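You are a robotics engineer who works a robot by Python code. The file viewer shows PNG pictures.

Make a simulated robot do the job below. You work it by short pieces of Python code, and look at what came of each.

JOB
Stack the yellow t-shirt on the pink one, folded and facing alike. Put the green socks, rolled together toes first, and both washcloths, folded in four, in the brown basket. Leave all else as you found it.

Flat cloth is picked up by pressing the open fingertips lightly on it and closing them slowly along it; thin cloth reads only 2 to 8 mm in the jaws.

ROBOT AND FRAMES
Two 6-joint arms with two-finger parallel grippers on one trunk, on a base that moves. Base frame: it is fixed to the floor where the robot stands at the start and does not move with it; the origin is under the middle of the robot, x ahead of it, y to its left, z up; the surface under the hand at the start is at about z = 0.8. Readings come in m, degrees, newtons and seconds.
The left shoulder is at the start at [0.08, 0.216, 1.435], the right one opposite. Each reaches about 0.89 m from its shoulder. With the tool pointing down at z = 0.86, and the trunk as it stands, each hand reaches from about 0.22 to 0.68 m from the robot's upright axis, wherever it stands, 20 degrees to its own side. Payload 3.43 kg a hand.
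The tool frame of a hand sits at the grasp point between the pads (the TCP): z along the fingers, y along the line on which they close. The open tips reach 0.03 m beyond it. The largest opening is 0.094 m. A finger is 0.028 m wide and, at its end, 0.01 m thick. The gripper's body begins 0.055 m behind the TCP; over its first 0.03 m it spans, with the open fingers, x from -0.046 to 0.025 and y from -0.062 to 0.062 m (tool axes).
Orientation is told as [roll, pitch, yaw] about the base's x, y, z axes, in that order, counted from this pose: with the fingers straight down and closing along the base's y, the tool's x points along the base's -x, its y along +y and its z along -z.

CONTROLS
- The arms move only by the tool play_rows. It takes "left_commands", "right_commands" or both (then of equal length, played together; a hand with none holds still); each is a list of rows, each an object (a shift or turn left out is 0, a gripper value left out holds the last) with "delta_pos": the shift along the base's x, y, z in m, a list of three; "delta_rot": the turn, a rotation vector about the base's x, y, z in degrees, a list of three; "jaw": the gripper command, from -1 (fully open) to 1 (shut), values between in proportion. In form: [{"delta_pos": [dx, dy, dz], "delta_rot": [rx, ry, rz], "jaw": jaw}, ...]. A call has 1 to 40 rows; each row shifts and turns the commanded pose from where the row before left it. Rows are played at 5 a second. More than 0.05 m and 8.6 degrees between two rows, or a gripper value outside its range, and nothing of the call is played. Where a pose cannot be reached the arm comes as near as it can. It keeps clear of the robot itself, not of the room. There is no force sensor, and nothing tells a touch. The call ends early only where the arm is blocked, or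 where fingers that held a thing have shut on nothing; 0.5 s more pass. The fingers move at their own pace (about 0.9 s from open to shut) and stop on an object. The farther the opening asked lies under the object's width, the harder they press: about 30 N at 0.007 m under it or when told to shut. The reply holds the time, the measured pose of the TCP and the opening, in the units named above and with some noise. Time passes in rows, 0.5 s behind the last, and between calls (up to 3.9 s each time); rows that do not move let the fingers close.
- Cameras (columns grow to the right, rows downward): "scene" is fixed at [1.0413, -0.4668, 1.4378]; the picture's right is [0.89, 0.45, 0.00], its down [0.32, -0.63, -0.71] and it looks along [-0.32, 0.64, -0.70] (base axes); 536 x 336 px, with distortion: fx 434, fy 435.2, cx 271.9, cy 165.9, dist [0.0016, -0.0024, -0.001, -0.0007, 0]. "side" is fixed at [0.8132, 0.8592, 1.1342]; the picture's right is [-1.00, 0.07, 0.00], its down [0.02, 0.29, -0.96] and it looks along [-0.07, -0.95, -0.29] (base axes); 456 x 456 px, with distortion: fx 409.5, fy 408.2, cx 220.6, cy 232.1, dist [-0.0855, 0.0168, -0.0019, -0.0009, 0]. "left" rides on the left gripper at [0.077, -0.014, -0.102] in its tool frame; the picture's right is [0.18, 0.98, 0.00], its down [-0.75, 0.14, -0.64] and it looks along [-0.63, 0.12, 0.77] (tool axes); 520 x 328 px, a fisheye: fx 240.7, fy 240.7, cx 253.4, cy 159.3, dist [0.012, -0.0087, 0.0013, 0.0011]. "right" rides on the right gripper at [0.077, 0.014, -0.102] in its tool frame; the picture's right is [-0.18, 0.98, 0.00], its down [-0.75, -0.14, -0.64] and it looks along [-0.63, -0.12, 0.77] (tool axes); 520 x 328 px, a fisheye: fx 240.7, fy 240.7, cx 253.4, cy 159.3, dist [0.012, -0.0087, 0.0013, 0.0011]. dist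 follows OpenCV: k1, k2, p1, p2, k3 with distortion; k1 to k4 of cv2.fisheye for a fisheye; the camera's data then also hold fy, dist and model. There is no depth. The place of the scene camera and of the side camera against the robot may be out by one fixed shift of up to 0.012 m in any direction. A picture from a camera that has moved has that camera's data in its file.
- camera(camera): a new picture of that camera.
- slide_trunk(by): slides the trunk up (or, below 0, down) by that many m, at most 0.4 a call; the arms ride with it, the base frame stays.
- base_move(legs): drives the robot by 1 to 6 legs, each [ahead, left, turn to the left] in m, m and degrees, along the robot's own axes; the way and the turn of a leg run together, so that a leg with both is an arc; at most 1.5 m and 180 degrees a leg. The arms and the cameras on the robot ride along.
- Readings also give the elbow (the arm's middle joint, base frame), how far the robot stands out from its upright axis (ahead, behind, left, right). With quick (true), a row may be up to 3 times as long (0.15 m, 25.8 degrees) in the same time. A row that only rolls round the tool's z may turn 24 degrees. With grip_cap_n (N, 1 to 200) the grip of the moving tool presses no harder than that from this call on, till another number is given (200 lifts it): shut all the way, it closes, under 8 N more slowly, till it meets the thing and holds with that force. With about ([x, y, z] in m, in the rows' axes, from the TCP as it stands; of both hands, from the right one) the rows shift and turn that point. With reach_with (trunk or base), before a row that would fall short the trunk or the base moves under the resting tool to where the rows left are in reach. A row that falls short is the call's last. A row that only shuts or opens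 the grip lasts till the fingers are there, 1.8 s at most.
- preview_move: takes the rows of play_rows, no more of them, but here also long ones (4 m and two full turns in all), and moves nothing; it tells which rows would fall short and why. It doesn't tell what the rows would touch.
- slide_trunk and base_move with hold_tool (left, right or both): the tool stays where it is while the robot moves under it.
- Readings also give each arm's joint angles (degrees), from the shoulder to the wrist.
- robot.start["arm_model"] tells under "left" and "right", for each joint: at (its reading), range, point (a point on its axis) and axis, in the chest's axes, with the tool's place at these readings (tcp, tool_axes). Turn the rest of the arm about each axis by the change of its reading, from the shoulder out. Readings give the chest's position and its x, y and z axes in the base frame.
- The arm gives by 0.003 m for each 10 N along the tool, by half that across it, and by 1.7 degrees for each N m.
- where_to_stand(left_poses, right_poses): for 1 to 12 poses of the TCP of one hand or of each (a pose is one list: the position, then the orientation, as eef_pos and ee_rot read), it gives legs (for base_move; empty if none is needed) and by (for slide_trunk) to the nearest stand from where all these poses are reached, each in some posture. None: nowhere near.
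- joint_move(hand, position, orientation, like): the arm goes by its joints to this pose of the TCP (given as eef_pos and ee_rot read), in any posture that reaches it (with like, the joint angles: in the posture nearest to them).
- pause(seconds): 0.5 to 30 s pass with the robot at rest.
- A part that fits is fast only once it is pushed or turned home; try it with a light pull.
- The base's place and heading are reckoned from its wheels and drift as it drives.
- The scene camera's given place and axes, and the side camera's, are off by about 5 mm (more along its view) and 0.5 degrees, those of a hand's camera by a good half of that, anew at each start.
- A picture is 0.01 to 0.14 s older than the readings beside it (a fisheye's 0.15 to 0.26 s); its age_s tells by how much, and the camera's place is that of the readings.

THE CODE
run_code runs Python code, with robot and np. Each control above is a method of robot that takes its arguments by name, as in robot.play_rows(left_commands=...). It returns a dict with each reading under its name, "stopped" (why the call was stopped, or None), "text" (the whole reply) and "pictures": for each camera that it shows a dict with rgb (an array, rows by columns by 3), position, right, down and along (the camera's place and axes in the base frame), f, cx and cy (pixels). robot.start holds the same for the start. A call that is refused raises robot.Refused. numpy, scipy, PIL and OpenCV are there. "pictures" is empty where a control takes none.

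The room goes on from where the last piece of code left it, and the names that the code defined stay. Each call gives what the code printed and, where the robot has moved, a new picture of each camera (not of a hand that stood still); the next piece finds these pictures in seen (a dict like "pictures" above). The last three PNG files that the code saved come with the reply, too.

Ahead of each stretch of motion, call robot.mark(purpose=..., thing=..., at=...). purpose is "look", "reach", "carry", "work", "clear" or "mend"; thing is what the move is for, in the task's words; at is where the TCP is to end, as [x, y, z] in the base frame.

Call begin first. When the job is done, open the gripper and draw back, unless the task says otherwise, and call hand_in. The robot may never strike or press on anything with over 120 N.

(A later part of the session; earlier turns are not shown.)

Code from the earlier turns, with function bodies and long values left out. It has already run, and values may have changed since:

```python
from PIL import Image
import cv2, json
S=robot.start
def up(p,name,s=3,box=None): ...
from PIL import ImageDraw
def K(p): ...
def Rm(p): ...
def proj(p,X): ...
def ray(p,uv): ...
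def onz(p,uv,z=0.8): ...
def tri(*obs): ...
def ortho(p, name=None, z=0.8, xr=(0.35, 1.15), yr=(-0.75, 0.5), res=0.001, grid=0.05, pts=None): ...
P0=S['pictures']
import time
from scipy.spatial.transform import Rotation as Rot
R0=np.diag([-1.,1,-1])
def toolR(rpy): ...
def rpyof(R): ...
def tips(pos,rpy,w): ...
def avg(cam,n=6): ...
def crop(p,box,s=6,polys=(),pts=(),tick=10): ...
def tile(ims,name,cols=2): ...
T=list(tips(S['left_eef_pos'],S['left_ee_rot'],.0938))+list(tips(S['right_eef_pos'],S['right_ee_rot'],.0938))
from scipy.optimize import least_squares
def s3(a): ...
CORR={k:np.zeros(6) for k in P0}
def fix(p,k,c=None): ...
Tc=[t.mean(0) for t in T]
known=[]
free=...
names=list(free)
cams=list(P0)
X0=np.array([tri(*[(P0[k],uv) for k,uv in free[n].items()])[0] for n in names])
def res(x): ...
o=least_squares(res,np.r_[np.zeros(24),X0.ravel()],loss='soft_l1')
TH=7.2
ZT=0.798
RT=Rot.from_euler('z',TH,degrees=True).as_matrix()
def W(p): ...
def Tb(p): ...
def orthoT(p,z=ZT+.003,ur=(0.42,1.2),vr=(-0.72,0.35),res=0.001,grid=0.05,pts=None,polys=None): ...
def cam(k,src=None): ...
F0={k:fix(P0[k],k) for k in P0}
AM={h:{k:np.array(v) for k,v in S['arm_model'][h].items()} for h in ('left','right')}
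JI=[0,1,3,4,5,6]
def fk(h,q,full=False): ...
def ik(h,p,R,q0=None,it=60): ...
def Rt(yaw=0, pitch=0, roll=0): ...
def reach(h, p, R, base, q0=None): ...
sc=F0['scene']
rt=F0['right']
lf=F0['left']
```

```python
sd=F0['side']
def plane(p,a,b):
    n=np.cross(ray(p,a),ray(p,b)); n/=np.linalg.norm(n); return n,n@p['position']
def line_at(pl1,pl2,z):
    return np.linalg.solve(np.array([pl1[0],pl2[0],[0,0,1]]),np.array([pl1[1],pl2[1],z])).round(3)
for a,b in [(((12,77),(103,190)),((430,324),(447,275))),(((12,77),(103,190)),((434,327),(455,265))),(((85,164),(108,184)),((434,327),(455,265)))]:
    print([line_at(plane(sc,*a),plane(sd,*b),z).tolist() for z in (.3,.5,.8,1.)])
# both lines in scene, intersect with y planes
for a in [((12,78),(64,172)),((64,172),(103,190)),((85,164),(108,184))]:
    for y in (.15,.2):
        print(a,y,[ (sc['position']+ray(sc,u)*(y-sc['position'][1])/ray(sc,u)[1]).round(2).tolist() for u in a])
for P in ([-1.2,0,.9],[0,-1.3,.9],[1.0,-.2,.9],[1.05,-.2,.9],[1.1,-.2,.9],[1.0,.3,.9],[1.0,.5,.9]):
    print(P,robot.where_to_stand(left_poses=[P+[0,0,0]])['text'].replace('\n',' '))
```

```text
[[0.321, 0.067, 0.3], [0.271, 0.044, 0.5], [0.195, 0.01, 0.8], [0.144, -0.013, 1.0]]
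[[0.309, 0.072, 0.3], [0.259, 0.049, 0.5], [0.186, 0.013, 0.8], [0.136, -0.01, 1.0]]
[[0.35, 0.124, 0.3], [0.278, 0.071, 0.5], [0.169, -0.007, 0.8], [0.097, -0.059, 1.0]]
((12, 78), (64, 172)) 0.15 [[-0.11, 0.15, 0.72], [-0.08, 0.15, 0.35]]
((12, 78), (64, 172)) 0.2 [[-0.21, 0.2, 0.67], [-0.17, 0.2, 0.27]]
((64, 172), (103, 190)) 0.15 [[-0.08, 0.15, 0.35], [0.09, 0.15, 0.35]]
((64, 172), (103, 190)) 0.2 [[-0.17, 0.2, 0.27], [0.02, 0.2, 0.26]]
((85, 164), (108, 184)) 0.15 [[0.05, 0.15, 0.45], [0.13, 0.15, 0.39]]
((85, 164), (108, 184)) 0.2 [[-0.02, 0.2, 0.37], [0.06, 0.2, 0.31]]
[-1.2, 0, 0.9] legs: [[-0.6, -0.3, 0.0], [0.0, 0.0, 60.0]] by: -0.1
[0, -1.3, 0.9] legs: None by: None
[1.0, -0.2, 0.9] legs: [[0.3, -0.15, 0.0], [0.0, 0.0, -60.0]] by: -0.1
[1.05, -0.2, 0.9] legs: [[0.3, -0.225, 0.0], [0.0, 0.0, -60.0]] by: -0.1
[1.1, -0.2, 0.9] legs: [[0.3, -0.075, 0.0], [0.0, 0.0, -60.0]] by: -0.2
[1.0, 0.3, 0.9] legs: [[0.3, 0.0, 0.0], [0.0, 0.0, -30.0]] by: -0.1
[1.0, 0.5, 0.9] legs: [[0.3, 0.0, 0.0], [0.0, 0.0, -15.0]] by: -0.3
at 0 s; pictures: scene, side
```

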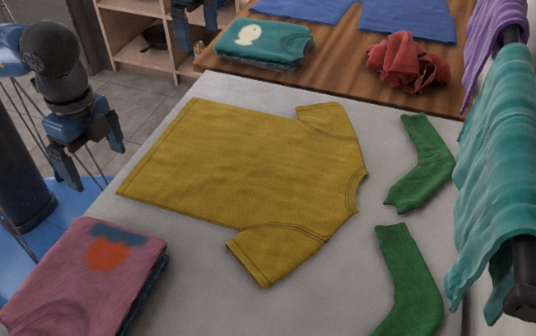

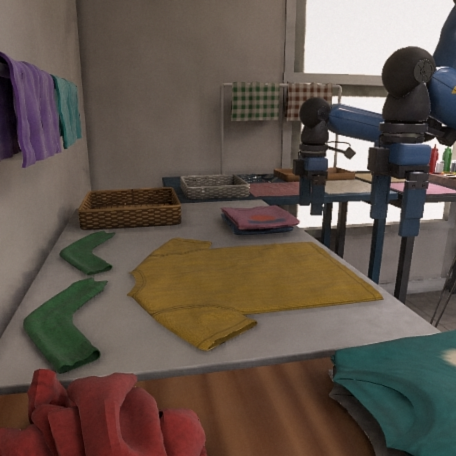

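```python
def Rz(a): a=np.radians(a); return np.array([[np.cos(a),-np.sin(a),0],[np.sin(a),np.cos(a),0],[0,0,1]])
# closed-form IK of the position part (fast) for stand searches
L1=np.hypot(np.hypot(.1859-.0797,.2246-.2156),.3483); L2=np.hypot(np.hypot(.4901-.1859,.2505-.2246),.3481-.2532)
A1=np.degrees(np.arctan2(np.hypot(.1859-.0797,.2246-.2156),.3483))-11.17     # upper arm from straight down = j2+A1
A2=90+np.degrees(np.arctan2(.3481-.2532,np.hypot(.4901-.1859,.2505-.2246)))-113.9  # elbow->wrist from down = j2+j4+A2
def fast(h,p,R,base):
    B=Rz(base[2]); s=np.array([base[0],base[1],base[3]])+B@np.array([.0797,.2156 if h=='left' else -.2156,0])
    w=np.array(p)-0.205*R[:,2]; d=w-s; r=np.hypot(d[0],d[1]); D=np.linalg.norm(d)
    er=np.array([d[0],d[1],0])/r; j1=(np.degrees(np.arctan2(d[1],d[0]))-base[2]+180)%360-180
    Dc=min(D,L1+L2-1e-4)
    a=np.arctan2(r,-d[2])-np.arccos(np.clip((L1**2+Dc**2-L2**2)/(2*L1*Dc),-1,1))
    e=s+L1*(er*np.sin(a)+np.array([0,0,-np.cos(a)])); f=w-e
    b=np.degrees(np.arctan2(f@er,-f[2]))-A2; j2=np.degrees(a)-A1; j4=b-j2
    ax=er*np.sin(np.radians(b))+np.array([0,0,-np.cos(np.radians(b))])
    j5=np.degrees(np.arccos(np.clip(ax@R[:,2],-1,1)))
    marg=min((L1+L2-D)*500,107-abs(j1),j2+66,124-j2,147-j4,115-j5,j5-8)
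    camp=np.array(p)+R@np.array([.085,0,-.11])
    segs=[(s,e,.06),(e,w,.05),(w,np.array(p)-.075*R[:,2],.055),(np.array(p)-.075*R[:,2]+.045*R[:,1],np.array(p)-.075*R[:,2]-.045*R[:,1],.03),(camp,camp,.025),(np.array(p)-.06*R[:,2],np.array(p)+.02*R[:,2],.02)]
    return marg,segs,(j1,j2,j4,j5,D)
TT=np.linspace(0,1,7)[:,None]
def gap(sa,sb):
    A=np.concatenate([a+(b-a)*TT for a,b,r in sa]); ra=np.repeat([r for a,b,r in sa],7)
    Bq=np.concatenate([a+(b-a)*TT for a,b,r in sb]); rb=np.repeat([r for a,b,r in sb],7)
    return (np.linalg.norm(A[:,None]-Bq[None],axis=2)-ra[:,None]-rb[None]).min()
print(L1,L2,A1,A2,fast('left',S['left_eef_pos'],R0,(0,0,0,1.4352))[2])
C=-0.004
def sidepath(sg,lean=35):
    out=[]
    for t in (0,.3,.6,1):
        a=np.pi*t; R=Rt(0,0,sg*lean*t)
        far=np.array([.825,C+sg*(.088+.14*np.cos(a)),.80+.12*np.sin(a)])-.03*R[:,2]
        near=np.array([.52,C+sg*(.088+.05*np.cos(a)),.80+.05*np.sin(a)])-.03*R[:,2]
        out.append((far,near,R))
    return out
import itertools
def score(base,sg,farh):
    nh='left' if farh=='right' else 'right'; m=99;g=9
    for far,near,R in sidepath(sg):
        a=fast(farh,far,R,base); b=fast(nh,near,R,base); m=min(m,a[0],b[0])
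        if m<0: return m,-1
        g=min(g,gap(a[1],b[1]))
    return m,g
resl=[]
for base in itertools.product((.16,.2,.24,.28),(-.16,-.1,-.05,0,.05),(-40,-30,-20,-10,0,10,20,30,40),(1.3,1.35,1.4,1.435)):
    r=[score(base,sg,fh) for sg in(-1,1) for fh in('left','right')]
    v=[min(m/200,g) for m,g in r]
    resl.append((min(max(v[:2]),max(v[2:])),base,np.round(r,3).tolist()))
resl.sort(key=lambda a:-a[0])
for r in resl[:14]: print(r)
print([r for r in resl if r[1][2]==0][:4])
```

```text
0.36424213100628544 0.31970996230959087 5.8442421226669214 -6.632603010319613 (np.float64(4.853618680966292), np.float64(11.245847961231155), np.float64(102.57133374867037), np.float64(113.81718170990152), np.float64(0.4842547883087993))
(np.float64(-0.05881988113841518), (0.24, -0.05, 40, 1.435), [[-93.243, -1.0], [1.196, -0.059], [-46.053, -1.0], [3.231, -0.004]])
(np.float64(-0.06540236485105197), (0.28, -0.05, -20, 1.435), [[3.93, -0.016], [-6.627, -1.0], [3.196, -0.065], [-79.225, -1.0]])
(np.float64(-0.06615446979347006), (0.28, 0.05, 20, 1.435), [[-81.629, -1.0], [3.374, -0.066], [-8.454, -1.0], [3.915, -0.022]])
(np.float64(-0.0670518012963453), (0.28, 0, -30, 1.435), [[6.438, -0.012], [-11.869, -1.0], [0.935, -0.067], [-77.49, -1.0]])
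(np.float64(-0.06923271020307281), (0.24, 0, -40, 1.435), [[10.898, -0.023], [-45.061, -1.0], [2.764, -0.069], [-103.246, -1.0]])
(np.float64(-0.06994017619095738), (0.28, 0, 30, 1.435), [[-79.651, -1.0], [1.106, -0.07], [-11.861, -1.0], [6.283, -0.016]])
(np.float64(-0.07053416658634681), (0.2, 0, 40, 1.435), [[-120.248, -1.0], [1.102, -0.071], [-62.254, -1.0], [4.66, -0.032]])
(np.float64(-0.07462709641551964), (0.24, 0, 40, 1.435), [[-105.238, -1.0], [2.984, -0.075], [-45.001, -1.0], [10.839, -0.03]])
(np.float64(-0.07479867866892345), (0.28, -0.1, -10, 1.435), [[2.398, -0.037], [-2.858, -1.0], [1.539, -0.075], [-81.299, -1.0]])
(np.float64(-0.07582847547014032), (0.28, 0, -40, 1.435), [[8.535, -0.029], [-28.088, -1.0], [0.579, -0.076], [-88.572, -1.0]])
(np.float64(-0.07689092533292122), (0.28, 0, 40, 1.435), [[-90.632, -1.0], [0.866, -0.077], [-28.025, -1.0], [8.407, -0.031]])
(np.float64(-0.0791287567596061), (0.24, -0.05, -30, 1.435), [[8.31, -0.038], [-29.199, -1.0], [4.66, -0.079], [-105.144, -1.0]])
(np.float64(-0.08274896258784986), (0.2, -0.05, -30, 1.4), [[5.112, -0.045], [-37.435, -1.0], [2.093, -0.083], [-112.004, -1.0]])
(np.float64(-0.08321607076944015), (0.28, -0.05, -30, 1.435), [[5.922, -0.035], [-12.56, -1.0], [2.314, -0.083], [-91.43, -1.0]])
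[(-1, (0.16, -0.16, 0, 1.3), [[-9.988, -1.0], [-1.667, -1.0], [-10.813, -1.0], [-97.433, -1.0]]), (-1, (0.16, -0.16, 0, 1.35), [[-20.141, -1.0], [-31.664, -1.0], [-0.865, -1.0], [-105.607, -1.0]]), (-1, (0.16, -0.16, 0, 1.4), [[-31.693, -1.0], [-10.31, -1.0], [-13.045, -1.0], [-115.004, -1.0]]), (-1, (0.16, -0.16, 0, 1.435), [[-40.545, -1.0], [-19.686, -1.0], [-22.35, -1.0], [-122.27, -1.0]])]
at 0 s; pictures: none, as the robot has not moved
```

```python
from scipy.optimize import differential_evolution, minimize
def sidepath(sg,pf,pn,lf_,ln_):
    out=[]
    for t in (0,.25,.5,.75,1):
        a=np.pi*t; k=min(1,t*2)
        Rf=Rt(0,pf*k,sg*lf_*t); Rn=Rt(0,pn*k,sg*ln_*t)
        far=np.array([.825,C+sg*(.088+.14*np.cos(a)),.80+.11*np.sin(a)])-.03*Rf[:,2]
        near=np.array([.52,C+sg*(.088+.05*np.cos(a)),.80+.045*np.sin(a)])-.03*Rn[:,2]
        out.append((far,near,Rf,Rn))
    return out
def score(base,path,farh):
    nh='left' if farh=='right' else 'right'; m=99;g=9
    for far,near,Rf,Rn in path:
        a=fast(farh,far,Rf,base); b=fast(nh,near,Rn,base); m=min(m,a[0],b[0]); g=min(g,gap(a[1],b[1]))
    return m,g
t0=time.time()
for lean in (0,20):
  for sg in (-1,1):
    for fh in ('left','right'):
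        path=sidepath(sg,-15,-10,lean,lean)
        def f(x):
            m,g=score(x,path,fh); return -min(m/100,g)
        o2=differential_evolution(f,[(.1,.29),(-.3,.15),(-50,50),(1.25,1.5)],popsize=6,maxiter=18,seed=1,polish=False)
        print(lean,sg,fh,o2.x.round(3),np.round(score(o2.x,path,fh),3),round(time.time()-t0))
```

```text
0 -1 left [  0.281   0.131 -47.648   1.393] [10.435  0.097] 0
0 -1 right [ 0.288 -0.297 41.739  1.425] [10.999  0.102] 1
0 1 left [  0.289   0.148 -22.66    1.481] [7.932 0.069] 1
0 1 right [ 0.29  -0.121 48.81   1.424] [11.675  0.096] 2
20 -1 left [  0.289   0.149 -43.956   1.355] [9.481 0.096] 2
20 -1 right [ 0.273 -0.263 49.279  1.397] [6.666 0.075] 3
20 1 left [  0.284   0.145 -21.009   1.378] [6.832 0.05 ] 3
20 1 right [ 0.285 -0.137 39.594  1.348] [9.158 0.09 ] 4
at 0 s; pictures: none, as the robot has not moved
```

```python
for lr,ll in ((0,0),(10,20),(15,15),(20,20)):
    pr=sidepath(-1,-20,-10,lr,lr); pl=sidepath(1,-15,-10,ll,ll)
    def f(x):
        return -min(min(m/100,g) for m,g in (score(x,pr,'right'),score(x,pl,'right')))
    o2=differential_evolution(f,[(.1,.285),(-.35,0),(0,60),(1.25,1.5)],popsize=8,maxiter=30,seed=1,polish=False)
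    print(lr,ll,o2.x.round(3),np.round(score(o2.x,pr,'right'),3),np.round(score(o2.x,pl,'right'),3))
    for path in (pr,pl):
        for far,near,Rf,Rn in path[::2]:
            a=fast('right',far,Rf,o2.x); b=fast('left',near,Rn,o2.x); print('   ',np.round(a[2],2),np.round(b[2],2),round(gap(a[1],b[1]),3),Tb(W(a[1][0][1])).round(2))
```

```text
0 0 [ 0.282 -0.245 58.715  1.345] [4.172 0.031] [3.018 0.114]
    [-48.64  -4.68 111.05 106.37   0.45] [-70.21   5.65  99.41 105.06   0.5 ] 0.031 [ 0.51 -0.29  0.98]
    [-19.08  -1.88 126.32 108.31   0.38] [-63.34  -0.21 113.92 103.73   0.43] 0.052 [ 0.53 -0.27  0.98]
    [-3.9   8.97 92.67 89.8   0.52] [-54.93  -1.88 107.46  95.6    0.46] 0.055 [ 0.56 -0.21  0.99]
    [-0.5  49.8  27.74 77.55  0.68] [-31.2   12.07  91.12 103.19   0.53] 0.121 [ 0.67 -0.03  1.14]
    [ -3.3   19.58  99.27 109.72   0.5 ] [-35.14   4.34 108.61 103.74   0.46] 0.128 [ 0.6  -0.16  1.02]
    [-16.56  -1.15 105.87  93.42   0.47] [-42.57   0.18 105.19  95.75   0.47] 0.144 [ 0.53 -0.27  0.98]
10 20 [ 0.284 -0.248 59.36   1.344] [3.163 0.032] [3.407 0.111]
    [-49.05  -5.02 111.51 106.49   0.45] [-70.13   5.52  99.69 105.2    0.5 ] 0.032 [ 0.52 -0.29  0.98]
    [-16.66  -0.18 124.39 111.37   0.38] [-59.74  -0.39 114.07 103.55   0.43] 0.055 [ 0.54 -0.26  0.98]
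    [-1.36 13.99 85.44 96.29  0.55] [-48.1   -1.02 106.    96.8    0.47] 0.063 [ 0.58 -0.18  1.  ]
    [-0.9  49.38 28.7  78.08  0.68] [-31.25  12.46  90.7  103.16   0.53] 0.121 [ 0.67 -0.03  1.14]
    [ -6.65  14.68 105.99 103.62   0.47] [-40.94   2.3  110.5  100.03   0.45] 0.122 [ 0.59 -0.19  1.  ]
    [-27.88  -8.98 111.46  79.17   0.45] [-55.26  -2.14 105.33  91.09   0.47] 0.121 [ 0.49 -0.3   0.98]
15 15 [ 0.285 -0.232 55.812  1.347] [2.99 0.03] [2.988 0.111]
    [-45.9   -4.84 110.8  105.96   0.45] [-70.53   4.42 100.5  104.92   0.49] 0.03 [ 0.51 -0.29  0.98]
    [-12.36   0.52 122.79 112.01   0.39] [-58.72  -2.41 115.53 102.58   0.43] 0.055 [ 0.54 -0.26  0.99]
    [ 3.1  16.54 80.58 98.28  0.57] [-44.93  -3.21 107.04  96.23   0.47] 0.067 [ 0.58 -0.17  1.01]
    [ 2.39 49.62 27.67 77.29  0.68] [-29.9    8.91  94.89 103.8    0.52] 0.121 [ 0.67 -0.03  1.14]
    [ -2.67  15.67 104.28 104.85   0.48] [-39.03  -0.23 113.14 101.11   0.44] 0.123 [ 0.59 -0.18  1.01]
    [-21.84  -7.21 110.32  82.33   0.45] [-52.46  -4.06 107.93  92.59   0.46] 0.131 [ 0.5  -0.29  0.98]
20 20 [ 0.284 -0.225 54.741  1.352] [2.747 0.027] [2.595 0.109]
    [-45.38  -4.77 109.88 105.11   0.45] [-70.96   4.27  99.82 104.09   0.5 ] 0.027 [ 0.51 -0.28  0.99]
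    [-10.66   0.94 121.09 112.25   0.4 ] [-57.6   -3.15 115.14 101.21   0.43] 0.055 [ 0.54 -0.25  0.99]
    [ 4.97 19.02 75.09 99.67  0.58] [-42.12  -3.53 105.43  95.57   0.47] 0.07 [ 0.58 -0.15  1.02]
    [ 3.18 49.69 26.63 76.33  0.68] [-29.87   7.76  95.51 103.27   0.51] 0.122 [ 0.67 -0.03  1.15]
    [ -2.83  13.98 105.51 102.37   0.47] [-41.01  -1.73 113.62  99.64   0.44] 0.12 [ 0.58 -0.19  1.01]
    [-24.41  -8.98 110.09  77.99   0.45] [-56.43  -4.77 106.71  91.8    0.47] 0.117 [ 0.49 -0.29  0.99]
at 0 s; pictures: none, as the robot has not moved
```

```python
def sidepath2(sg,pf,pn,lf_,ln_,uf=.82):
    out=[]
    for t in (0,.25,.5,.75,1):
        a=np.pi*t; k=min(1,t*2)
        Rf=Rt(0,pf*k,sg*lf_*t); Rn=Rt(0,pn*k,sg*ln_*k)
        far=np.array([uf,C+sg*(.088+.14*np.cos(a)),.80+.11*np.sin(a)])-.03*Rf[:,2]
        near=np.array([.52,C+sg*(.088+.05*np.cos(a)),.80+.045*np.sin(a)])-.03*Rn[:,2]
        out.append((far,near,Rf,Rn))
    return out
for cz in (1.35,1.4,1.45):
  for bu in (.2,.24,.28):
    for bv in (-.004,-.06,-.12):
        base=(bu,bv,0,cz); s=''
        for far,near,Rf,Rn in sidepath2(-1,-25,0,0,30)[::2]:
            a=fast('right',far,Rf,base); b=fast('left',near,Rn,base); s+=' | %.0f %.0f %.3f'%(a[0],b[0],gap(a[1],b[1]))
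        print(base,s)
```

```text
(0.2, -0.004, 0, 1.35)  | 23 13 -0.026 | 24 26 0.039 | 34 31 0.021
(0.2, -0.06, 0, 1.35)  | 23 11 0.005 | 25 23 0.058 | 21 26 0.039
(0.2, -0.12, 0, 1.35)  | 25 10 0.039 | 26 18 0.080 | 5 20 0.058
(0.24, -0.004, 0, 1.35)  | 18 12 -0.031 | 21 27 0.035 | 41 31 0.023
(0.24, -0.06, 0, 1.35)  | 18 10 0.004 | 21 23 0.055 | 34 27 0.040
(0.24, -0.12, 0, 1.35)  | 19 10 0.040 | 22 19 0.077 | 17 22 0.056
(0.28, -0.004, 0, 1.35)  | 15 11 -0.031 | 19 23 0.034 | 38 27 0.027
(0.28, -0.06, 0, 1.35)  | 15 10 0.006 | 19 19 0.055 | 39 24 0.044
(0.28, -0.12, 0, 1.35)  | 16 10 0.046 | 19 15 0.079 | 29 22 0.059
(0.2, -0.004, 0, 1.4)  | 16 21 0.003 | 32 35 0.065 | 20 39 0.033
(0.2, -0.06, 0, 1.4)  | 15 19 0.029 | 33 31 0.082 | 7 34 0.052
(0.2, -0.12, 0, 1.4)  | 12 19 0.061 | 34 26 0.101 | -9 28 0.067
(0.24, -0.004, 0, 1.4)  | 28 20 -0.017 | 30 35 0.060 | 33 40 0.034
(0.24, -0.06, 0, 1.4)  | 28 19 0.014 | 30 31 0.078 | 20 37 0.052
(0.24, -0.12, 0, 1.4)  | 28 19 0.050 | 30 28 0.099 | 4 30 0.066
(0.28, -0.004, 0, 1.4)  | 24 20 -0.026 | 28 32 0.059 | 45 36 0.038
(0.28, -0.06, 0, 1.4)  | 24 19 0.010 | 27 27 0.078 | 32 33 0.053
(0.28, -0.12, 0, 1.4)  | 25 19 0.049 | 28 24 0.100 | 15 32 0.066
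(0.2, -0.004, 0, 1.45)  | 1 31 0.077 | 41 43 0.076 | 4 47 0.052
(0.2, -0.06, 0, 1.45)  | 1 29 0.094 | 41 39 0.094 | -8 42 0.066
(0.2, -0.12, 0, 1.45)  | -3 28 0.113 | 42 34 0.102 | -23 36 0.071
(0.24, -0.004, 0, 1.45)  | 17 30 0.023 | 38 45 0.077 | 17 50 0.047
(0.24, -0.06, 0, 1.45)  | 16 28 0.047 | 38 40 0.096 | 4 45 0.063
(0.24, -0.12, 0, 1.45)  | 13 28 0.077 | 39 37 0.102 | -11 37 0.075
(0.28, -0.004, 0, 1.45)  | 32 29 0.002 | 36 41 0.079 | 29 45 0.049
(0.28, -0.06, 0, 1.45)  | 31 28 0.031 | 36 37 0.098 | 16 40 0.061
(0.28, -0.12, 0, 1.45)  | 28 28 0.066 | 36 34 0.102 | -0 38 0.080
at 0 s; pictures: none, as the robot has not moved
```

```python
from scipy.interpolate import PchipInterpolator
from scipy.spatial.transform import Slerp
HANDS=('left','right')
DR=np.zeros(3)   # drift: true table = Rz(DR[2]) @ reckoned table + DR[:2]
def toT(p): return Rz(DR[2])@Tb(p)+np.r_[DR[:2],0]
def toB(p): return W(Rz(DR[2]).T@(np.asarray(p,float)-np.r_[DR[:2],0]))
def RtoT(R): return Rz(DR[2])@RT.T@R
def RtoB(R): return RT@Rz(DR[2]).T@R
def cam(k,src=None):
    q=fix((src or seen)[k],k)
    if k in HANDS:
        q['position']=W(toT(q['position']))
        for a in('right','down','along'): q[a]=Rz(DR[2])@q[a]
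    return q
ST={}; CMD={}; JAW={'left':.094,'right':.094}
def take(r,resync=()):
    ST.update({k:v for k,v in r.items() if k!='pictures'})
    for h in resync: CMD[h]=(np.array(ST[h+'_eef_pos'],float),toolR(ST[h+'_ee_rot']))
    return r
def pose(h): return toT(ST[h+'_eef_pos']),RtoT(toolR(ST[h+'_ee_rot']))
def tip(h): p,R=pose(h); return p+.03*R[:,2]
def stand():
    x,y,a=ST['robot x, y, heading']; c=toT(ST['chest position']); return (c[0],c[1],a-TH+DR[2],c[2])
def show():
    for h in HANDS:
        p,R=pose(h); e=np.array(ST[h+'_eef_pos'])-CMD[h][0]
        print(h,'tip',tip(h).round(4),'yaw/pitch/roll',Rot.from_matrix(R@R0.T).as_euler('zyx',degrees=True).round(1),'w',ST[h+'_gripper_width'],'err mm',(Tb(e)*1000).round(1),'q',ST[h+'_joint angles'])
    print('stand',np.round(stand(),3),'t',ST['clock'],'stopped',ST['stopped'])
def jaw(w): return float(np.clip(1-2*w/.094,-1,1))
def cur(h):
    p,R=CMD[h]; R=RtoT(R); return toT(p)+.03*R[:,2],R
def sample(h,keys):
    # keys: (row number, fingertip centre in table axes, R, opening); None holds the value before
    p,R=cur(h); ts=[0];P=[p];Rs=[R];J=[JAW[h]]
    for t,p,R,w in keys:
        ts.append(t);P.append(P[-1] if p is None else np.array(p,float));Rs.append(Rs[-1] if R is None else R);J.append(J[-1] if w is None else w)
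    n=np.arange(1,int(ts[-1])+1)
    Pi=PchipInterpolator(ts,np.array(P))(n); Ri=Slerp(ts,Rot.from_matrix(np.array(Rs)))(n).as_matrix(); Ji=np.interp(n,ts,J)
    return list(zip(Pi,Ri,Ji))
def rows(h,sm):
    p0,Ra=CMD[h]; out=[]
    for p,R,w in sm:
        pb=toB(p-.03*R[:,2]); Rb=RtoB(R)
        out.append(dict(delta_pos=(pb-p0).tolist(),delta_rot=Rot.from_matrix(Rb@Ra.T).as_rotvec(degrees=True).tolist(),jaw=jaw(w))); p0,Ra=pb,Rb
    return out,(p0,Ra)
def plan(left=None,right=None):
    sm={h:sample(h,k) for h,k in(('left',left),('right',right)) if k}
    n=max(len(s) for s in sm.values())
    for h in sm: sm[h]+= [sm[h][-1]]*(n-len(sm[h]))
    return sm
def check(sm,base=None,pv=True):
    base=base or stand(); n=len(next(iter(sm.values()))); M={h:[] for h in HANDS};G=[]
    for i in range(n):
        f={}
        for h in HANDS:
            p,R=(sm[h][i][:2] if h in sm else cur(h)); f[h]=fast(h,p-.03*R[:,2],R,base); M[h].append(f[h][0])
        G.append(gap(f['left'][1],f['right'][1]))
    print('rows',n,'| margins',{h:(round(min(M[h]),1),int(np.argmin(M[h]))+1) for h in sm},'| gap %.3f at %d'%(min(G),np.argmin(G)+1))
    kw={}
    for h in sm:
        r=rows(h,sm[h])[0]; kw[h+'_commands']=r[:40]
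        print(' ',h,'max step %.3f m %.1f deg'%(max(np.linalg.norm(a['delta_pos']) for a in r),max(np.linalg.norm(a['delta_rot']) for a in r)))
    if pv: print(' ',robot.preview_move(**kw)['text'])
def play(sm,**kw):
    n=len(next(iter(sm.values())))
    for i in range(0,n,40):
        rr={h:rows(h,sm[h][i:i+40]) for h in sm}
        r=take(robot.play_rows(**{h+'_commands':rr[h][0] for h in sm},**kw))
        for h in sm: CMD[h]=rr[h][1]; JAW[h]=float(sm[h][i:i+40][-1][2])
        if r['stopped']:
            print('STOPPED',r['text']); take(r,sm.keys()); break
    show(); return r
def mark(purpose,thing,p): robot.mark(purpose=purpose,thing=thing,at=[round(float(a),3) for a in toB(np.array(p,float)+[0,0,.03])])
def drive(u,v,hd,**kw):
    s=stand(); d=Rz(s[2]).T@np.array([u-s[0],v-s[1],0]); t=hd-s[2]; a=np.radians(t)
    d=Rz(-t/2)@d/(np.sinc(a/2/np.pi))
    r=take(robot.base_move(legs=[[float(d[0]),float(d[1]),float(t)]],**kw),HANDS); show(); return r
take(S,HANDS)
mark('reach','yellow t-shirt',[.73,-.12,.884])
r=drive(.218,-.004,0)
print(r['text'])
```

```text
left tip [0.7084 0.2449 0.9469] yaw/pitch/roll [-0.1 -0.1 -0. ] w 0.0938 err mm [0. 0. 0.] q [4.9, 11.2, 0.0, 102.7, 0.0, -113.9, -4.8]
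right tip [ 0.7346 -0.1275  0.8842] yaw/pitch/roll [-0.2  0.  -0.2] w 0.0938 err mm [0. 0. 0.] q [-12.2, 14.9, 0.0, 86.1, -0.2, -101.1, 12.2]
stand [ 0.217 -0.004 -0.1    1.435] t 2.8 stopped None
clock: 2.8
left_eef_pos: [0.6721, 0.3318, 0.9769]
left_ee_rot: [0.0, -0.1, 7.1]
left_gripper_width: 0.0938
left_joint angles: [4.9, 11.2, 0.0, 102.7, 0.0, -113.9, -4.8]
left_elbow: [0.374, 0.269, 1.087]
right_eef_pos: [0.7448, -0.0343, 0.9142]
right_ee_rot: [-0.2, 0.0, 7.0]
right_gripper_width: 0.0938
right_joint angles: [-12.2, 14.9, 0.0, 86.1, -0.2, -101.1, 12.2]
right_elbow: [0.445, -0.139, 1.095]
trunk travel left (down, up): [-0.767, 0.073]
robot x, y, heading: [0.2187, 0.0201, 7.1]
stands out: [0.56, 0.38, 0.33, 0.32]
chest position: [0.2158, 0.0228, 1.4352]
chest axes: [[0.9924, 0.1231, 0.0009], [-0.1231, 0.9924, 0.0], [-0.0009, -0.0001, 1.0]]
at 3 s; pictures: scene, right, left, side
```

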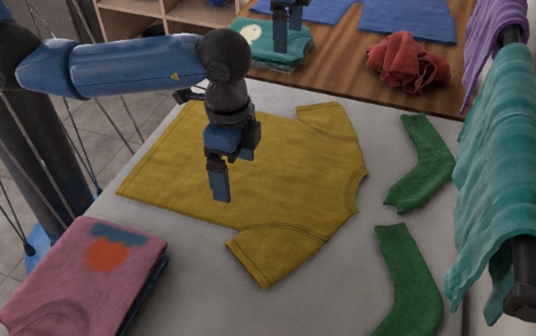

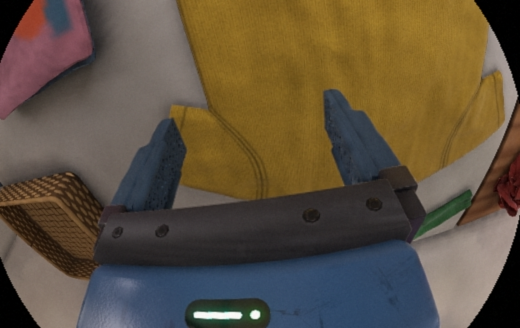

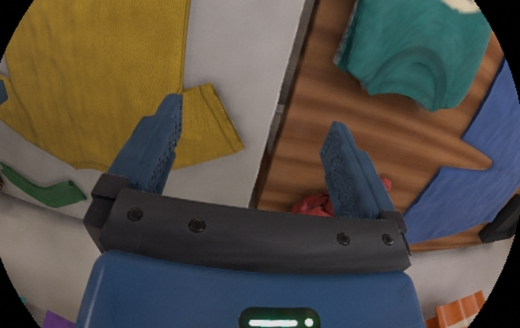

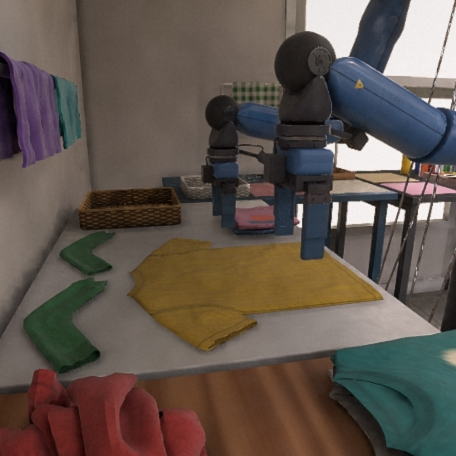

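```python
def tipsT():
    out=[]
    for h in HANDS:
        p,R=pose(h); w=ST[h+'_gripper_width']
        for s in (-1,1): out.append(W(np.array([p+R@np.array([a,s*(w/2+b),0.03]) for a,b in ((-.014,0),(.014,0),(.014,.01),(-.014,.01))])))
    return out
def around(k,P,half=30,s=7,polys=None,src=None,tick=10):
    p=cam(k,src); c=proj(p,W(P)).round().astype(int); hx,hy=(half,half) if np.isscalar(half) else half
    return crop(p,(int(c[0]-hx),int(c[1]-hy),int(c[0]+hx),int(c[1]+hy)),s,tipsT() if polys is None else polys,tick=tick)
def tipcheck(name='a.png',half=30,s=8):
    tile([around(k,tip(h),half,s) for k in('scene','side') for h in HANDS],name)
tipcheck()
SH=[(.4997,-.1718),(.762,-.171),(.747,-.21),(.8376,-.2662),(.9474,-.0593),(.9483,.0462),(.837,.2584),(.7459,.2),(.762,.163),(.4996,.1628)]
tile([orthoT(cam(k),ur=(.6,1.15),vr=(-.6,.35),polys=[SH]) for k in HANDS],'b.png',1)
```

```text
at 3 s; pictures: a.png, b.png
```

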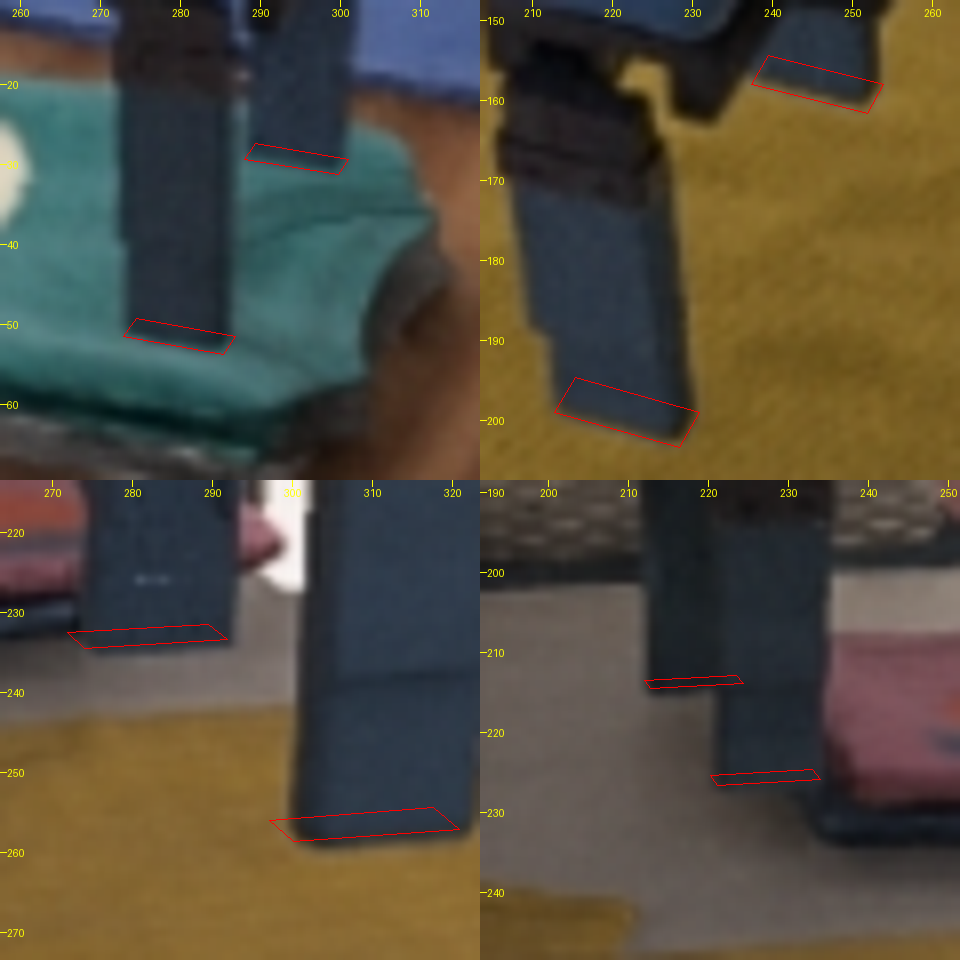

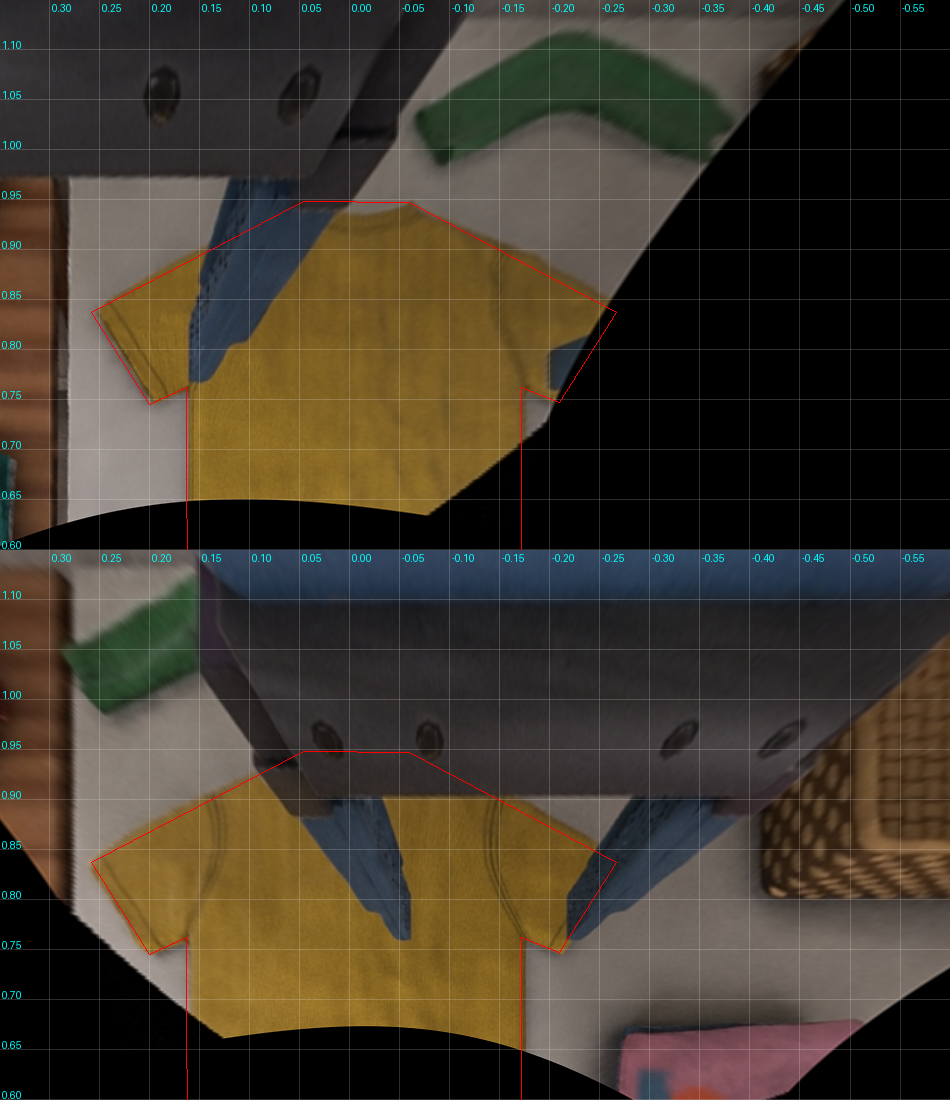

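```python
V=Rt()
gR=np.array([.823,-.231,ZT]); gL=np.array([.518,-.148,ZT])
sm=plan(left=[(6,[.57,.0,.90],V,.05),(11,gL+[0,0,.03],V,.036),(14,gL+[0,0,.004],V,None),(15,gL+[0,0,.0],V,None)],
        right=[(7,gR+[-.005,.005,.05],V,.038),(11,gR+[0,0,.02],V,.038),(14,gR+[0,0,.004],V,None),(15,gR+[0,0,.0],V,None)])
check(sm)
```

```text
rows 15 | margins {'left': (np.float64(0.7), 1), 'right': (np.float64(10.6), 15)} | gap -0.005 at 10
  left max step 0.055 m 0.0 deg
  right max step 0.028 m 0.0 deg
  left hand would fall short: row 10, 11, 12, 13, 14, 15 (row 10: the arm would meet the robot's body; short by 0.004 m and 0.0 degrees; no clear posture reaches the last pose from here; it does with the base -0.071 m ahead and -0.071 to the left; it does with the tool turned by [-15.0, -2.0, 0.0] degrees about the base axes; with reach_with the robot looks for a place from which the rows are in reach)
at 3 s; pictures: scene, side
```

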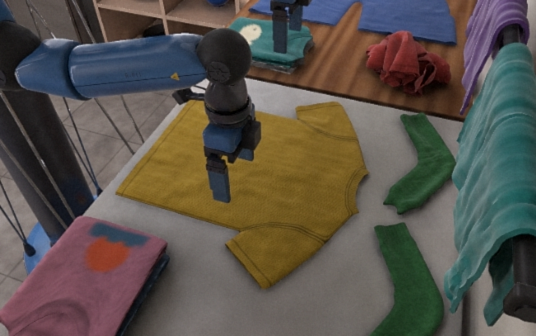

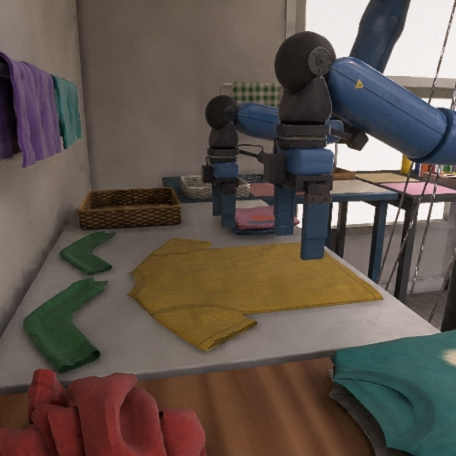

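```python
sm=plan(left=[(7,[.57,.02,.90],V,.05),(12,gL+[0,.03,.025],V,.036),(14,gL+[0,0,.008],V,None),(16,gL+[0,0,.0],V,None)],
        right=[(6,gR+[-.005,.005,.04],V,.038),(9,gR+[0,0,.01],V,.038),(11,gR+[0,0,.0],V,None)])
check(sm)
print(robot.preview_move(left_commands=rows('left',sm['left'])[0])['text'])
for cz in (1.435,1.445,1.455,1.465):
    b=stand()[:3]+(cz,); a=fast('right',gR+[0,0,.03],V,b); c=fast('left',gL+[0,0,.03],V,b); print(cz,a[0],gap(a[1],c[1]),a[1][0][1].round(3))
```

```text
rows 16 | margins {'left': (np.float64(0.4), 1), 'right': (np.float64(10.6), 11)} | gap 0.021 at 14
  left max step 0.042 m 0.0 deg
  right max step 0.033 m 0.0 deg
  left hand would fall short: row 13, 14 (row 13: the arm would meet the robot's body; short by 0.01 m and 0.0 degrees; no clear posture reaches the last pose from here; it does with the base -0.071 m ahead and -0.071 to the left; it does with the tool turned by [-15.0, -2.0, 0.0] degrees about the base axes; with reach_with the robot looks for a place from which the rows are in reach)
left hand would fall short: row 11, 12, 13, 14 (row 11: the arm would meet the other arm; short by 0.011 m and 0.0 degrees; no clear posture reaches the last pose from here; it does with the base -0.071 m ahead and -0.071 to the left; it does with the tool turned by [-15.0, -2.0, 0.0] degrees about the base axes; with reach_with the robot looks for a place from which the rows are in reach)
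1.435 10.631877353054374 0.027750872033324207 [ 0.527 -0.225  1.153]
1.445 7.575151724411533 0.04183447480411467 [ 0.534 -0.225  1.169]
1.455 4.472034041282713 0.05903833660154808 [ 0.543 -0.225  1.187]
1.465 1.3237921044954581 0.08310921603385157 [ 0.558 -0.226  1.212]
at 3 s; pictures: scene, side
```

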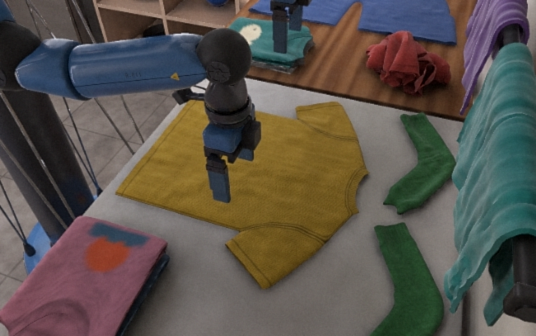

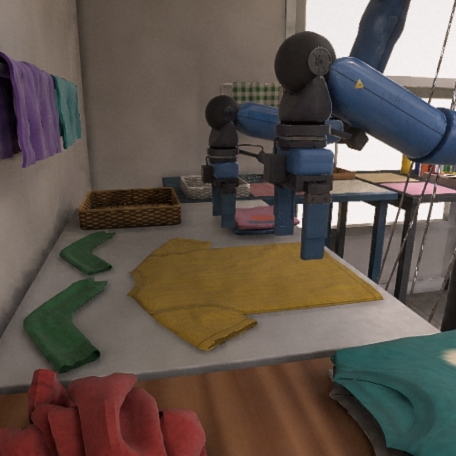

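```python
def pv(sm): return robot.preview_move(**{h+'_commands':rows(h,sm[h])[0][:40] for h in sm})['text']
Lk=[(7,[.57,.02,.90],V,.05),(12,gL+[0,.03,.025],V,.036),(14,gL+[0,0,.008],V,None),(16,gL+[0,0,.0],V,None),(20,None,None,None)]
print(1,pv(plan(left=Lk,right=[(6,[.7,-.45,.9],V,.038)])))
print(2,pv(plan(left=Lk,right=[(6,gR+[.02,0,0],V,.038)])))
print(3,pv(plan(left=Lk,right=[(6,gR,V,.038)])))
for y in (-90,-45,45,90,170):
    Lk2=[(7,[.57,.02,.90],Rt(y*.6),.05),(12,gL+[0,.03,.025],Rt(y),.036),(14,gL+[0,0,.008],None,None),(16,gL+[0,0,.0],None,None)]
    print(y,pv(plan(left=Lk2,right=[(6,gR,V,.038)])))
```

```text
1 left hand would fall short: row 13, 14, 15, 16, 17, 18, 19, 20 (row 13: the arm would meet the robot's body; short by 0.01 m and 0.0 degrees; no clear posture reaches the last pose from here; it does with the base -0.071 m ahead and -0.071 to the left; it does with the tool turned by [-15.0, -2.0, 0.0] degrees about the base axes; with reach_with the robot looks for a place from which the rows are in reach)
2 left hand would fall short: row 13, 14 (row 13: the arm would meet the robot's body; short by 0.01 m and 0.0 degrees; no clear posture reaches the last pose from here; it does with the base -0.071 m ahead and -0.071 to the left; it does with the tool turned by [-15.0, -2.0, 0.0] degrees about the base axes; with reach_with the robot looks for a place from which the rows are in reach)
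3 left hand would fall short: row 13, 14 (row 13: the arm would meet the robot's body; short by 0.01 m and 0.0 degrees; no clear posture reaches the last pose from here; it does with the base -0.071 m ahead and -0.071 to the left; it does with the tool turned by [-15.0, -2.0, 0.0] degrees about the base axes; with reach_with the robot looks for a place from which the rows are in reach)
-90 left hand would fall short: row 13, 14 (row 13: the arm would meet the robot's body; short by 0.01 m and 0.0 degrees; no clear posture reaches the last pose from here; it does with the base -0.071 m ahead and -0.071 to the left; it does with the tool turned by [-15.0, -2.0, 0.0] degrees about the base axes; with reach_with the robot looks for a place from which the rows are in reach)
-45 left hand would fall short: row 13, 14 (row 13: the arm would meet the robot's body; short by 0.01 m and 0.0 degrees; no clear posture reaches the last pose from here; it does with the base -0.071 m ahead and -0.071 to the left; it does with the tool turned by [-15.0, -2.0, 0.0] degrees about the base axes; with reach_with the robot looks for a place from which the rows are in reach)
45 left hand would fall short: row 13, 14 (row 13: the arm would meet the robot's body; short by 0.01 m and 0.0 degrees; no clear posture reaches the last pose from here; it does with the base -0.071 m ahead and -0.071 to the left; it does with the tool turned by [-15.0, -2.0, 0.0] degrees about the base axes; with reach_with the robot looks for a place from which the rows are in reach)
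90 left hand would fall short: row 13, 14 (row 13: the arm would meet the robot's body; short by 0.01 m and 0.0 degrees; no clear posture reaches the last pose from here; it does with the base -0.071 m ahead and -0.071 to the left; it does with the tool turned by [-15.0, -2.0, 0.0] degrees about the base axes; with reach_with the robot looks for a place from which the rows are in reach)
170 left hand would fall short: row 9, 10, 11, 12, 13, 14, 15, 16 (row 9: joint 6 at its end (1 is at the shoulder); short by 0.005 m and 2.0 degrees; no clear posture reaches the last pose from here; it does with the base -0.071 m ahead and -0.071 to the left; it does with the tool turned by [-15.0, 1.0, 0.0] degrees about the base axes; with reach_with the robot looks for a place from which the rows are in reach)
at 3 s; pictures: scene, side
```

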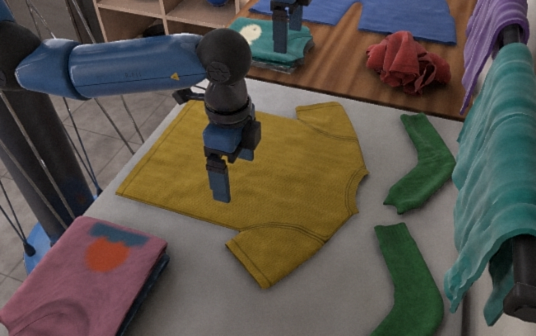

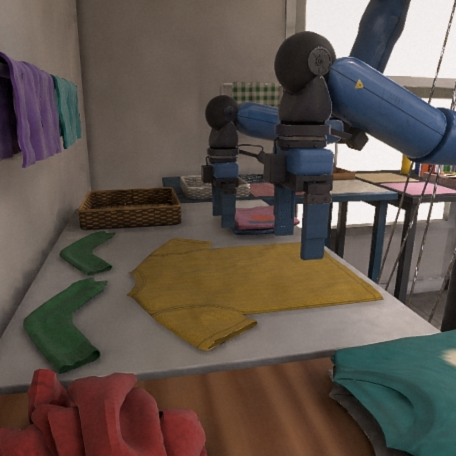

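```python
def ok(h,p,R,via=None):
    sm=[]
    if via is not None: sm.append((np.array(via,float),R,.04))
    sm.append((np.array(p,float),R,.04))
    o='right' if h=='left' else 'left'; s=-1 if o=='right' else 1
    so=[(np.array([.7,s*.45,.9]),V,.04)]*len(sm)
    return robot.preview_move(**{h+'_commands':rows(h,sm)[0],o+'_commands':rows(o,so)[0]})['text']
b=stand()
for z in (ZT,ZT+.06):
  for u in (.47,.518,.56,.6,.66):
    lo,hi=-.35,.1
    for _ in range(6):
        m=(lo+hi)/2; t=ok('left',[u,m,z],V,via=[u,.15,z])
        if 'left hand would fall short' in t: lo=m; why=t[t.find('('):][:50]
        else: hi=m
    f=fast('left',np.array([u,hi,z+.03]),V,b); print(z,u,round(hi,3),np.round(f[2],1),'elbow',(f[1][0][1]-[b[0],b[1],0]).round(3),why)
```

```text
0.798 0.47 -0.09 [-60.   -1.2  90.8  89.6   0.5] elbow [0.095 0.19  1.072] (row 2: the arm would meet the robot's body; short
0.798 0.518 -0.132 [-57.1   8.8  78.8  87.7   0.6] elbow [0.13  0.138 1.083] (row 2: the arm would meet the robot's body; short
0.798 0.56 -0.195 [-57.   22.9  58.7  81.6   0.6] elbow [0.175 0.068 1.116] (row 2: the arm would meet the robot's body; short
0.798 0.6 -0.245 [-56.3  41.4  26.2  67.6   0.7] elbow [ 0.228 -0.007  1.188] (row 2: the arm would meet the robot's body; short
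0.798 0.66 -0.209 [-49.1  47.3  14.4  61.8   0.7] elbow [ 0.271 -0.005  1.217] (row 2: the arm is stretched; short by 0.009 m and
0.8580000000000001 0.47 -0.09 [-60.   -1.4 101.8 100.4   0.5] elbow [0.094 0.191 1.072] (row 2: the arm would meet the robot's body; short
0.8580000000000001 0.518 -0.132 [-57.1   8.2  90.4  98.6   0.5] elbow [0.128 0.141 1.082] (row 2: the arm would meet the robot's body; short
0.8580000000000001 0.56 -0.195 [-57.   21.1  72.5  93.5   0.6] elbow [0.17  0.077 1.11 ] (row 2: the arm would meet the robot's body; short
0.8580000000000001 0.6 -0.252 [-56.7  35.5  48.7  84.2   0.7] elbow [0.212 0.014 1.162] (row 2: the arm would meet the robot's body; short
0.8580000000000001 0.66 -0.259 [-52.2  53.3  14.4  67.7   0.7] elbow [ 0.271 -0.032  1.248] (row 2: the arm is stretched; short by 0.008 m and
at 3 s; pictures: scene, side
```

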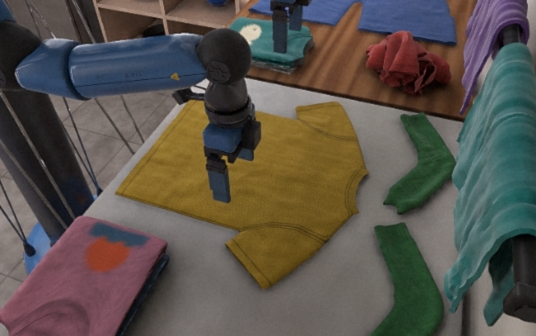

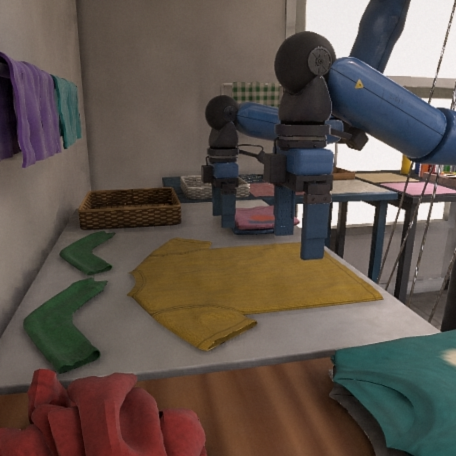

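```python
_fast=fast
def fast(h,p,R,base):
    m,s,q=_fast(h,p,R,base); return min(m,57+(q[0] if h=='left' else -q[0])),s,q
gL=np.array([.529,-.148,ZT]); VL=Rt(0,2.5)
sm=plan(left=[(7,[.58,.02,.895],V,.05),(11,gL+[.005,.03,.03],VL,.036),(14,gL+[0,0,.008],VL,None),(16,gL+[0,0,.0],VL,None)],
        right=[(7,gR+[-.005,.005,.045],V,.038),(12,gR+[0,0,.015],V,.038),(16,gR+[0,0,.0],V,None)])
check(sm)
t=pv(sm)
if 'short' not in t:
    mark('reach','yellow t-shirt',gR); play(sm)
    tipcheck()
```

```text
rows 16 | margins {'left': (np.float64(0.5), 1), 'right': (np.float64(10.6), 16)} | gap 0.017 at 13
  left max step 0.047 m 0.6 deg
  right max step 0.028 m 0.0 deg
  every row is in reach
left tip [ 0.5298 -0.1478  0.8022] yaw/pitch/roll [0.1 2.2 0.3] w 0.0364 err mm [0.6 0.1 4.2] q [-56.0, 13.3, 0.0, 73.4, 1.8, -88.3, 56.1]
right tip [ 0.8248 -0.2311  0.8029] yaw/pitch/roll [-0.1  0.1 -0.2] w 0.0381 err mm [ 1.9 -0.   4.9] q [1.0, 33.7, 0.0, 41.3, -0.2, -75.1, -1.0]
stand [ 0.216 -0.003 -0.1    1.436] t 6.2 stopped None
at 6 s; pictures: scene, right, left, side, a.png
```

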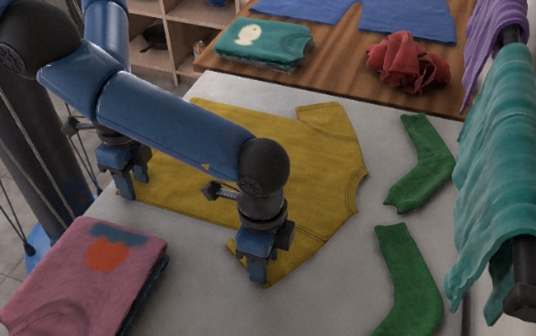

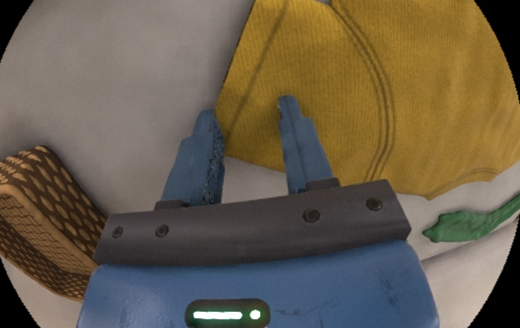

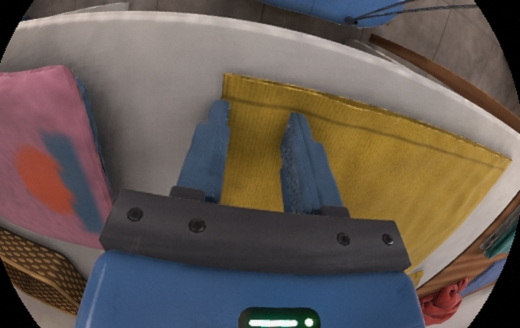

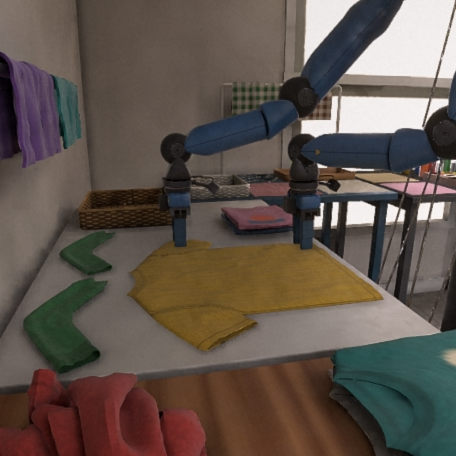

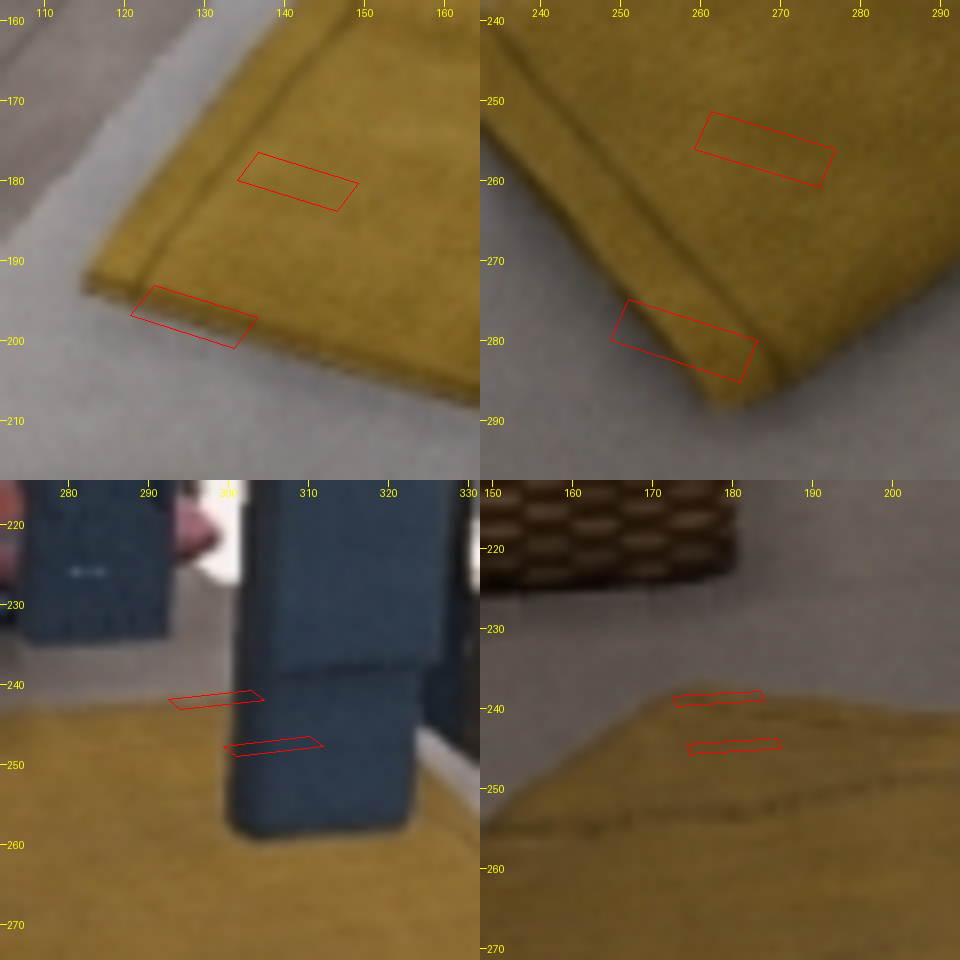

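```python
LAST={}
def snap(ks=('scene','side','left','right')):
    for k in ks: LAST[k]=robot.camera(camera=k)['pictures'][k]
    return LAST
def cam(k,src=None):
    q=fix((src or LAST)[k],k)
    if k in HANDS:
        q['position']=W(toT(q['position']))
        for a in('right','down','along'): q[a]=Rz(DR[2])@q[a]
    return q
def handviews(name='a.png',box=(130,40,390,230),s=3):
    tile([crop(cam(k),box,s,tick=0) for k in HANDS],name)
def pinch(h,d,z=None,n=7):
    p,R=cur(h); p=p.copy()
    if z is not None: p[2]=z
    w=JAW[h]; d=np.array(d,float)
    return [(1,p,None,w*(1-1/n))]+[(i,p+d*(i-1)/n,None,max(0,w*(1-i/n))) for i in range(2,n+2)]+[(n+2,None,None,0)]
sm=plan(left=pinch('left',[0,.015,0],.7995),right=pinch('right',[0,.016,0],.7995))
mark('reach','yellow t-shirt',gR+[0,.016,0]); play(sm)
snap(); handviews(); tipcheck('b.png')
```

```text
left tip [ 0.5302 -0.1349  0.8025] yaw/pitch/roll [ 0.   2.5 -0.2] w 0.0037 err mm [ 1.2 -1.8  3. ] q [-54.8, 11.1, 0.0, 76.6, 2.2, -89.0, 54.9]
right tip [ 0.8251 -0.2159  0.8031] yaw/pitch/roll [-0.1 -0.2 -0. ] w 0.0054 err mm [ 2.  -0.9  3.6] q [-0.6, 33.0, 0.0, 42.7, 0.0, -75.5, 0.6]
stand [ 0.217 -0.004 -0.1    1.435] t 8.3 stopped None
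at 8 s; pictures: scene, right, left, side, a.png, b.png
```

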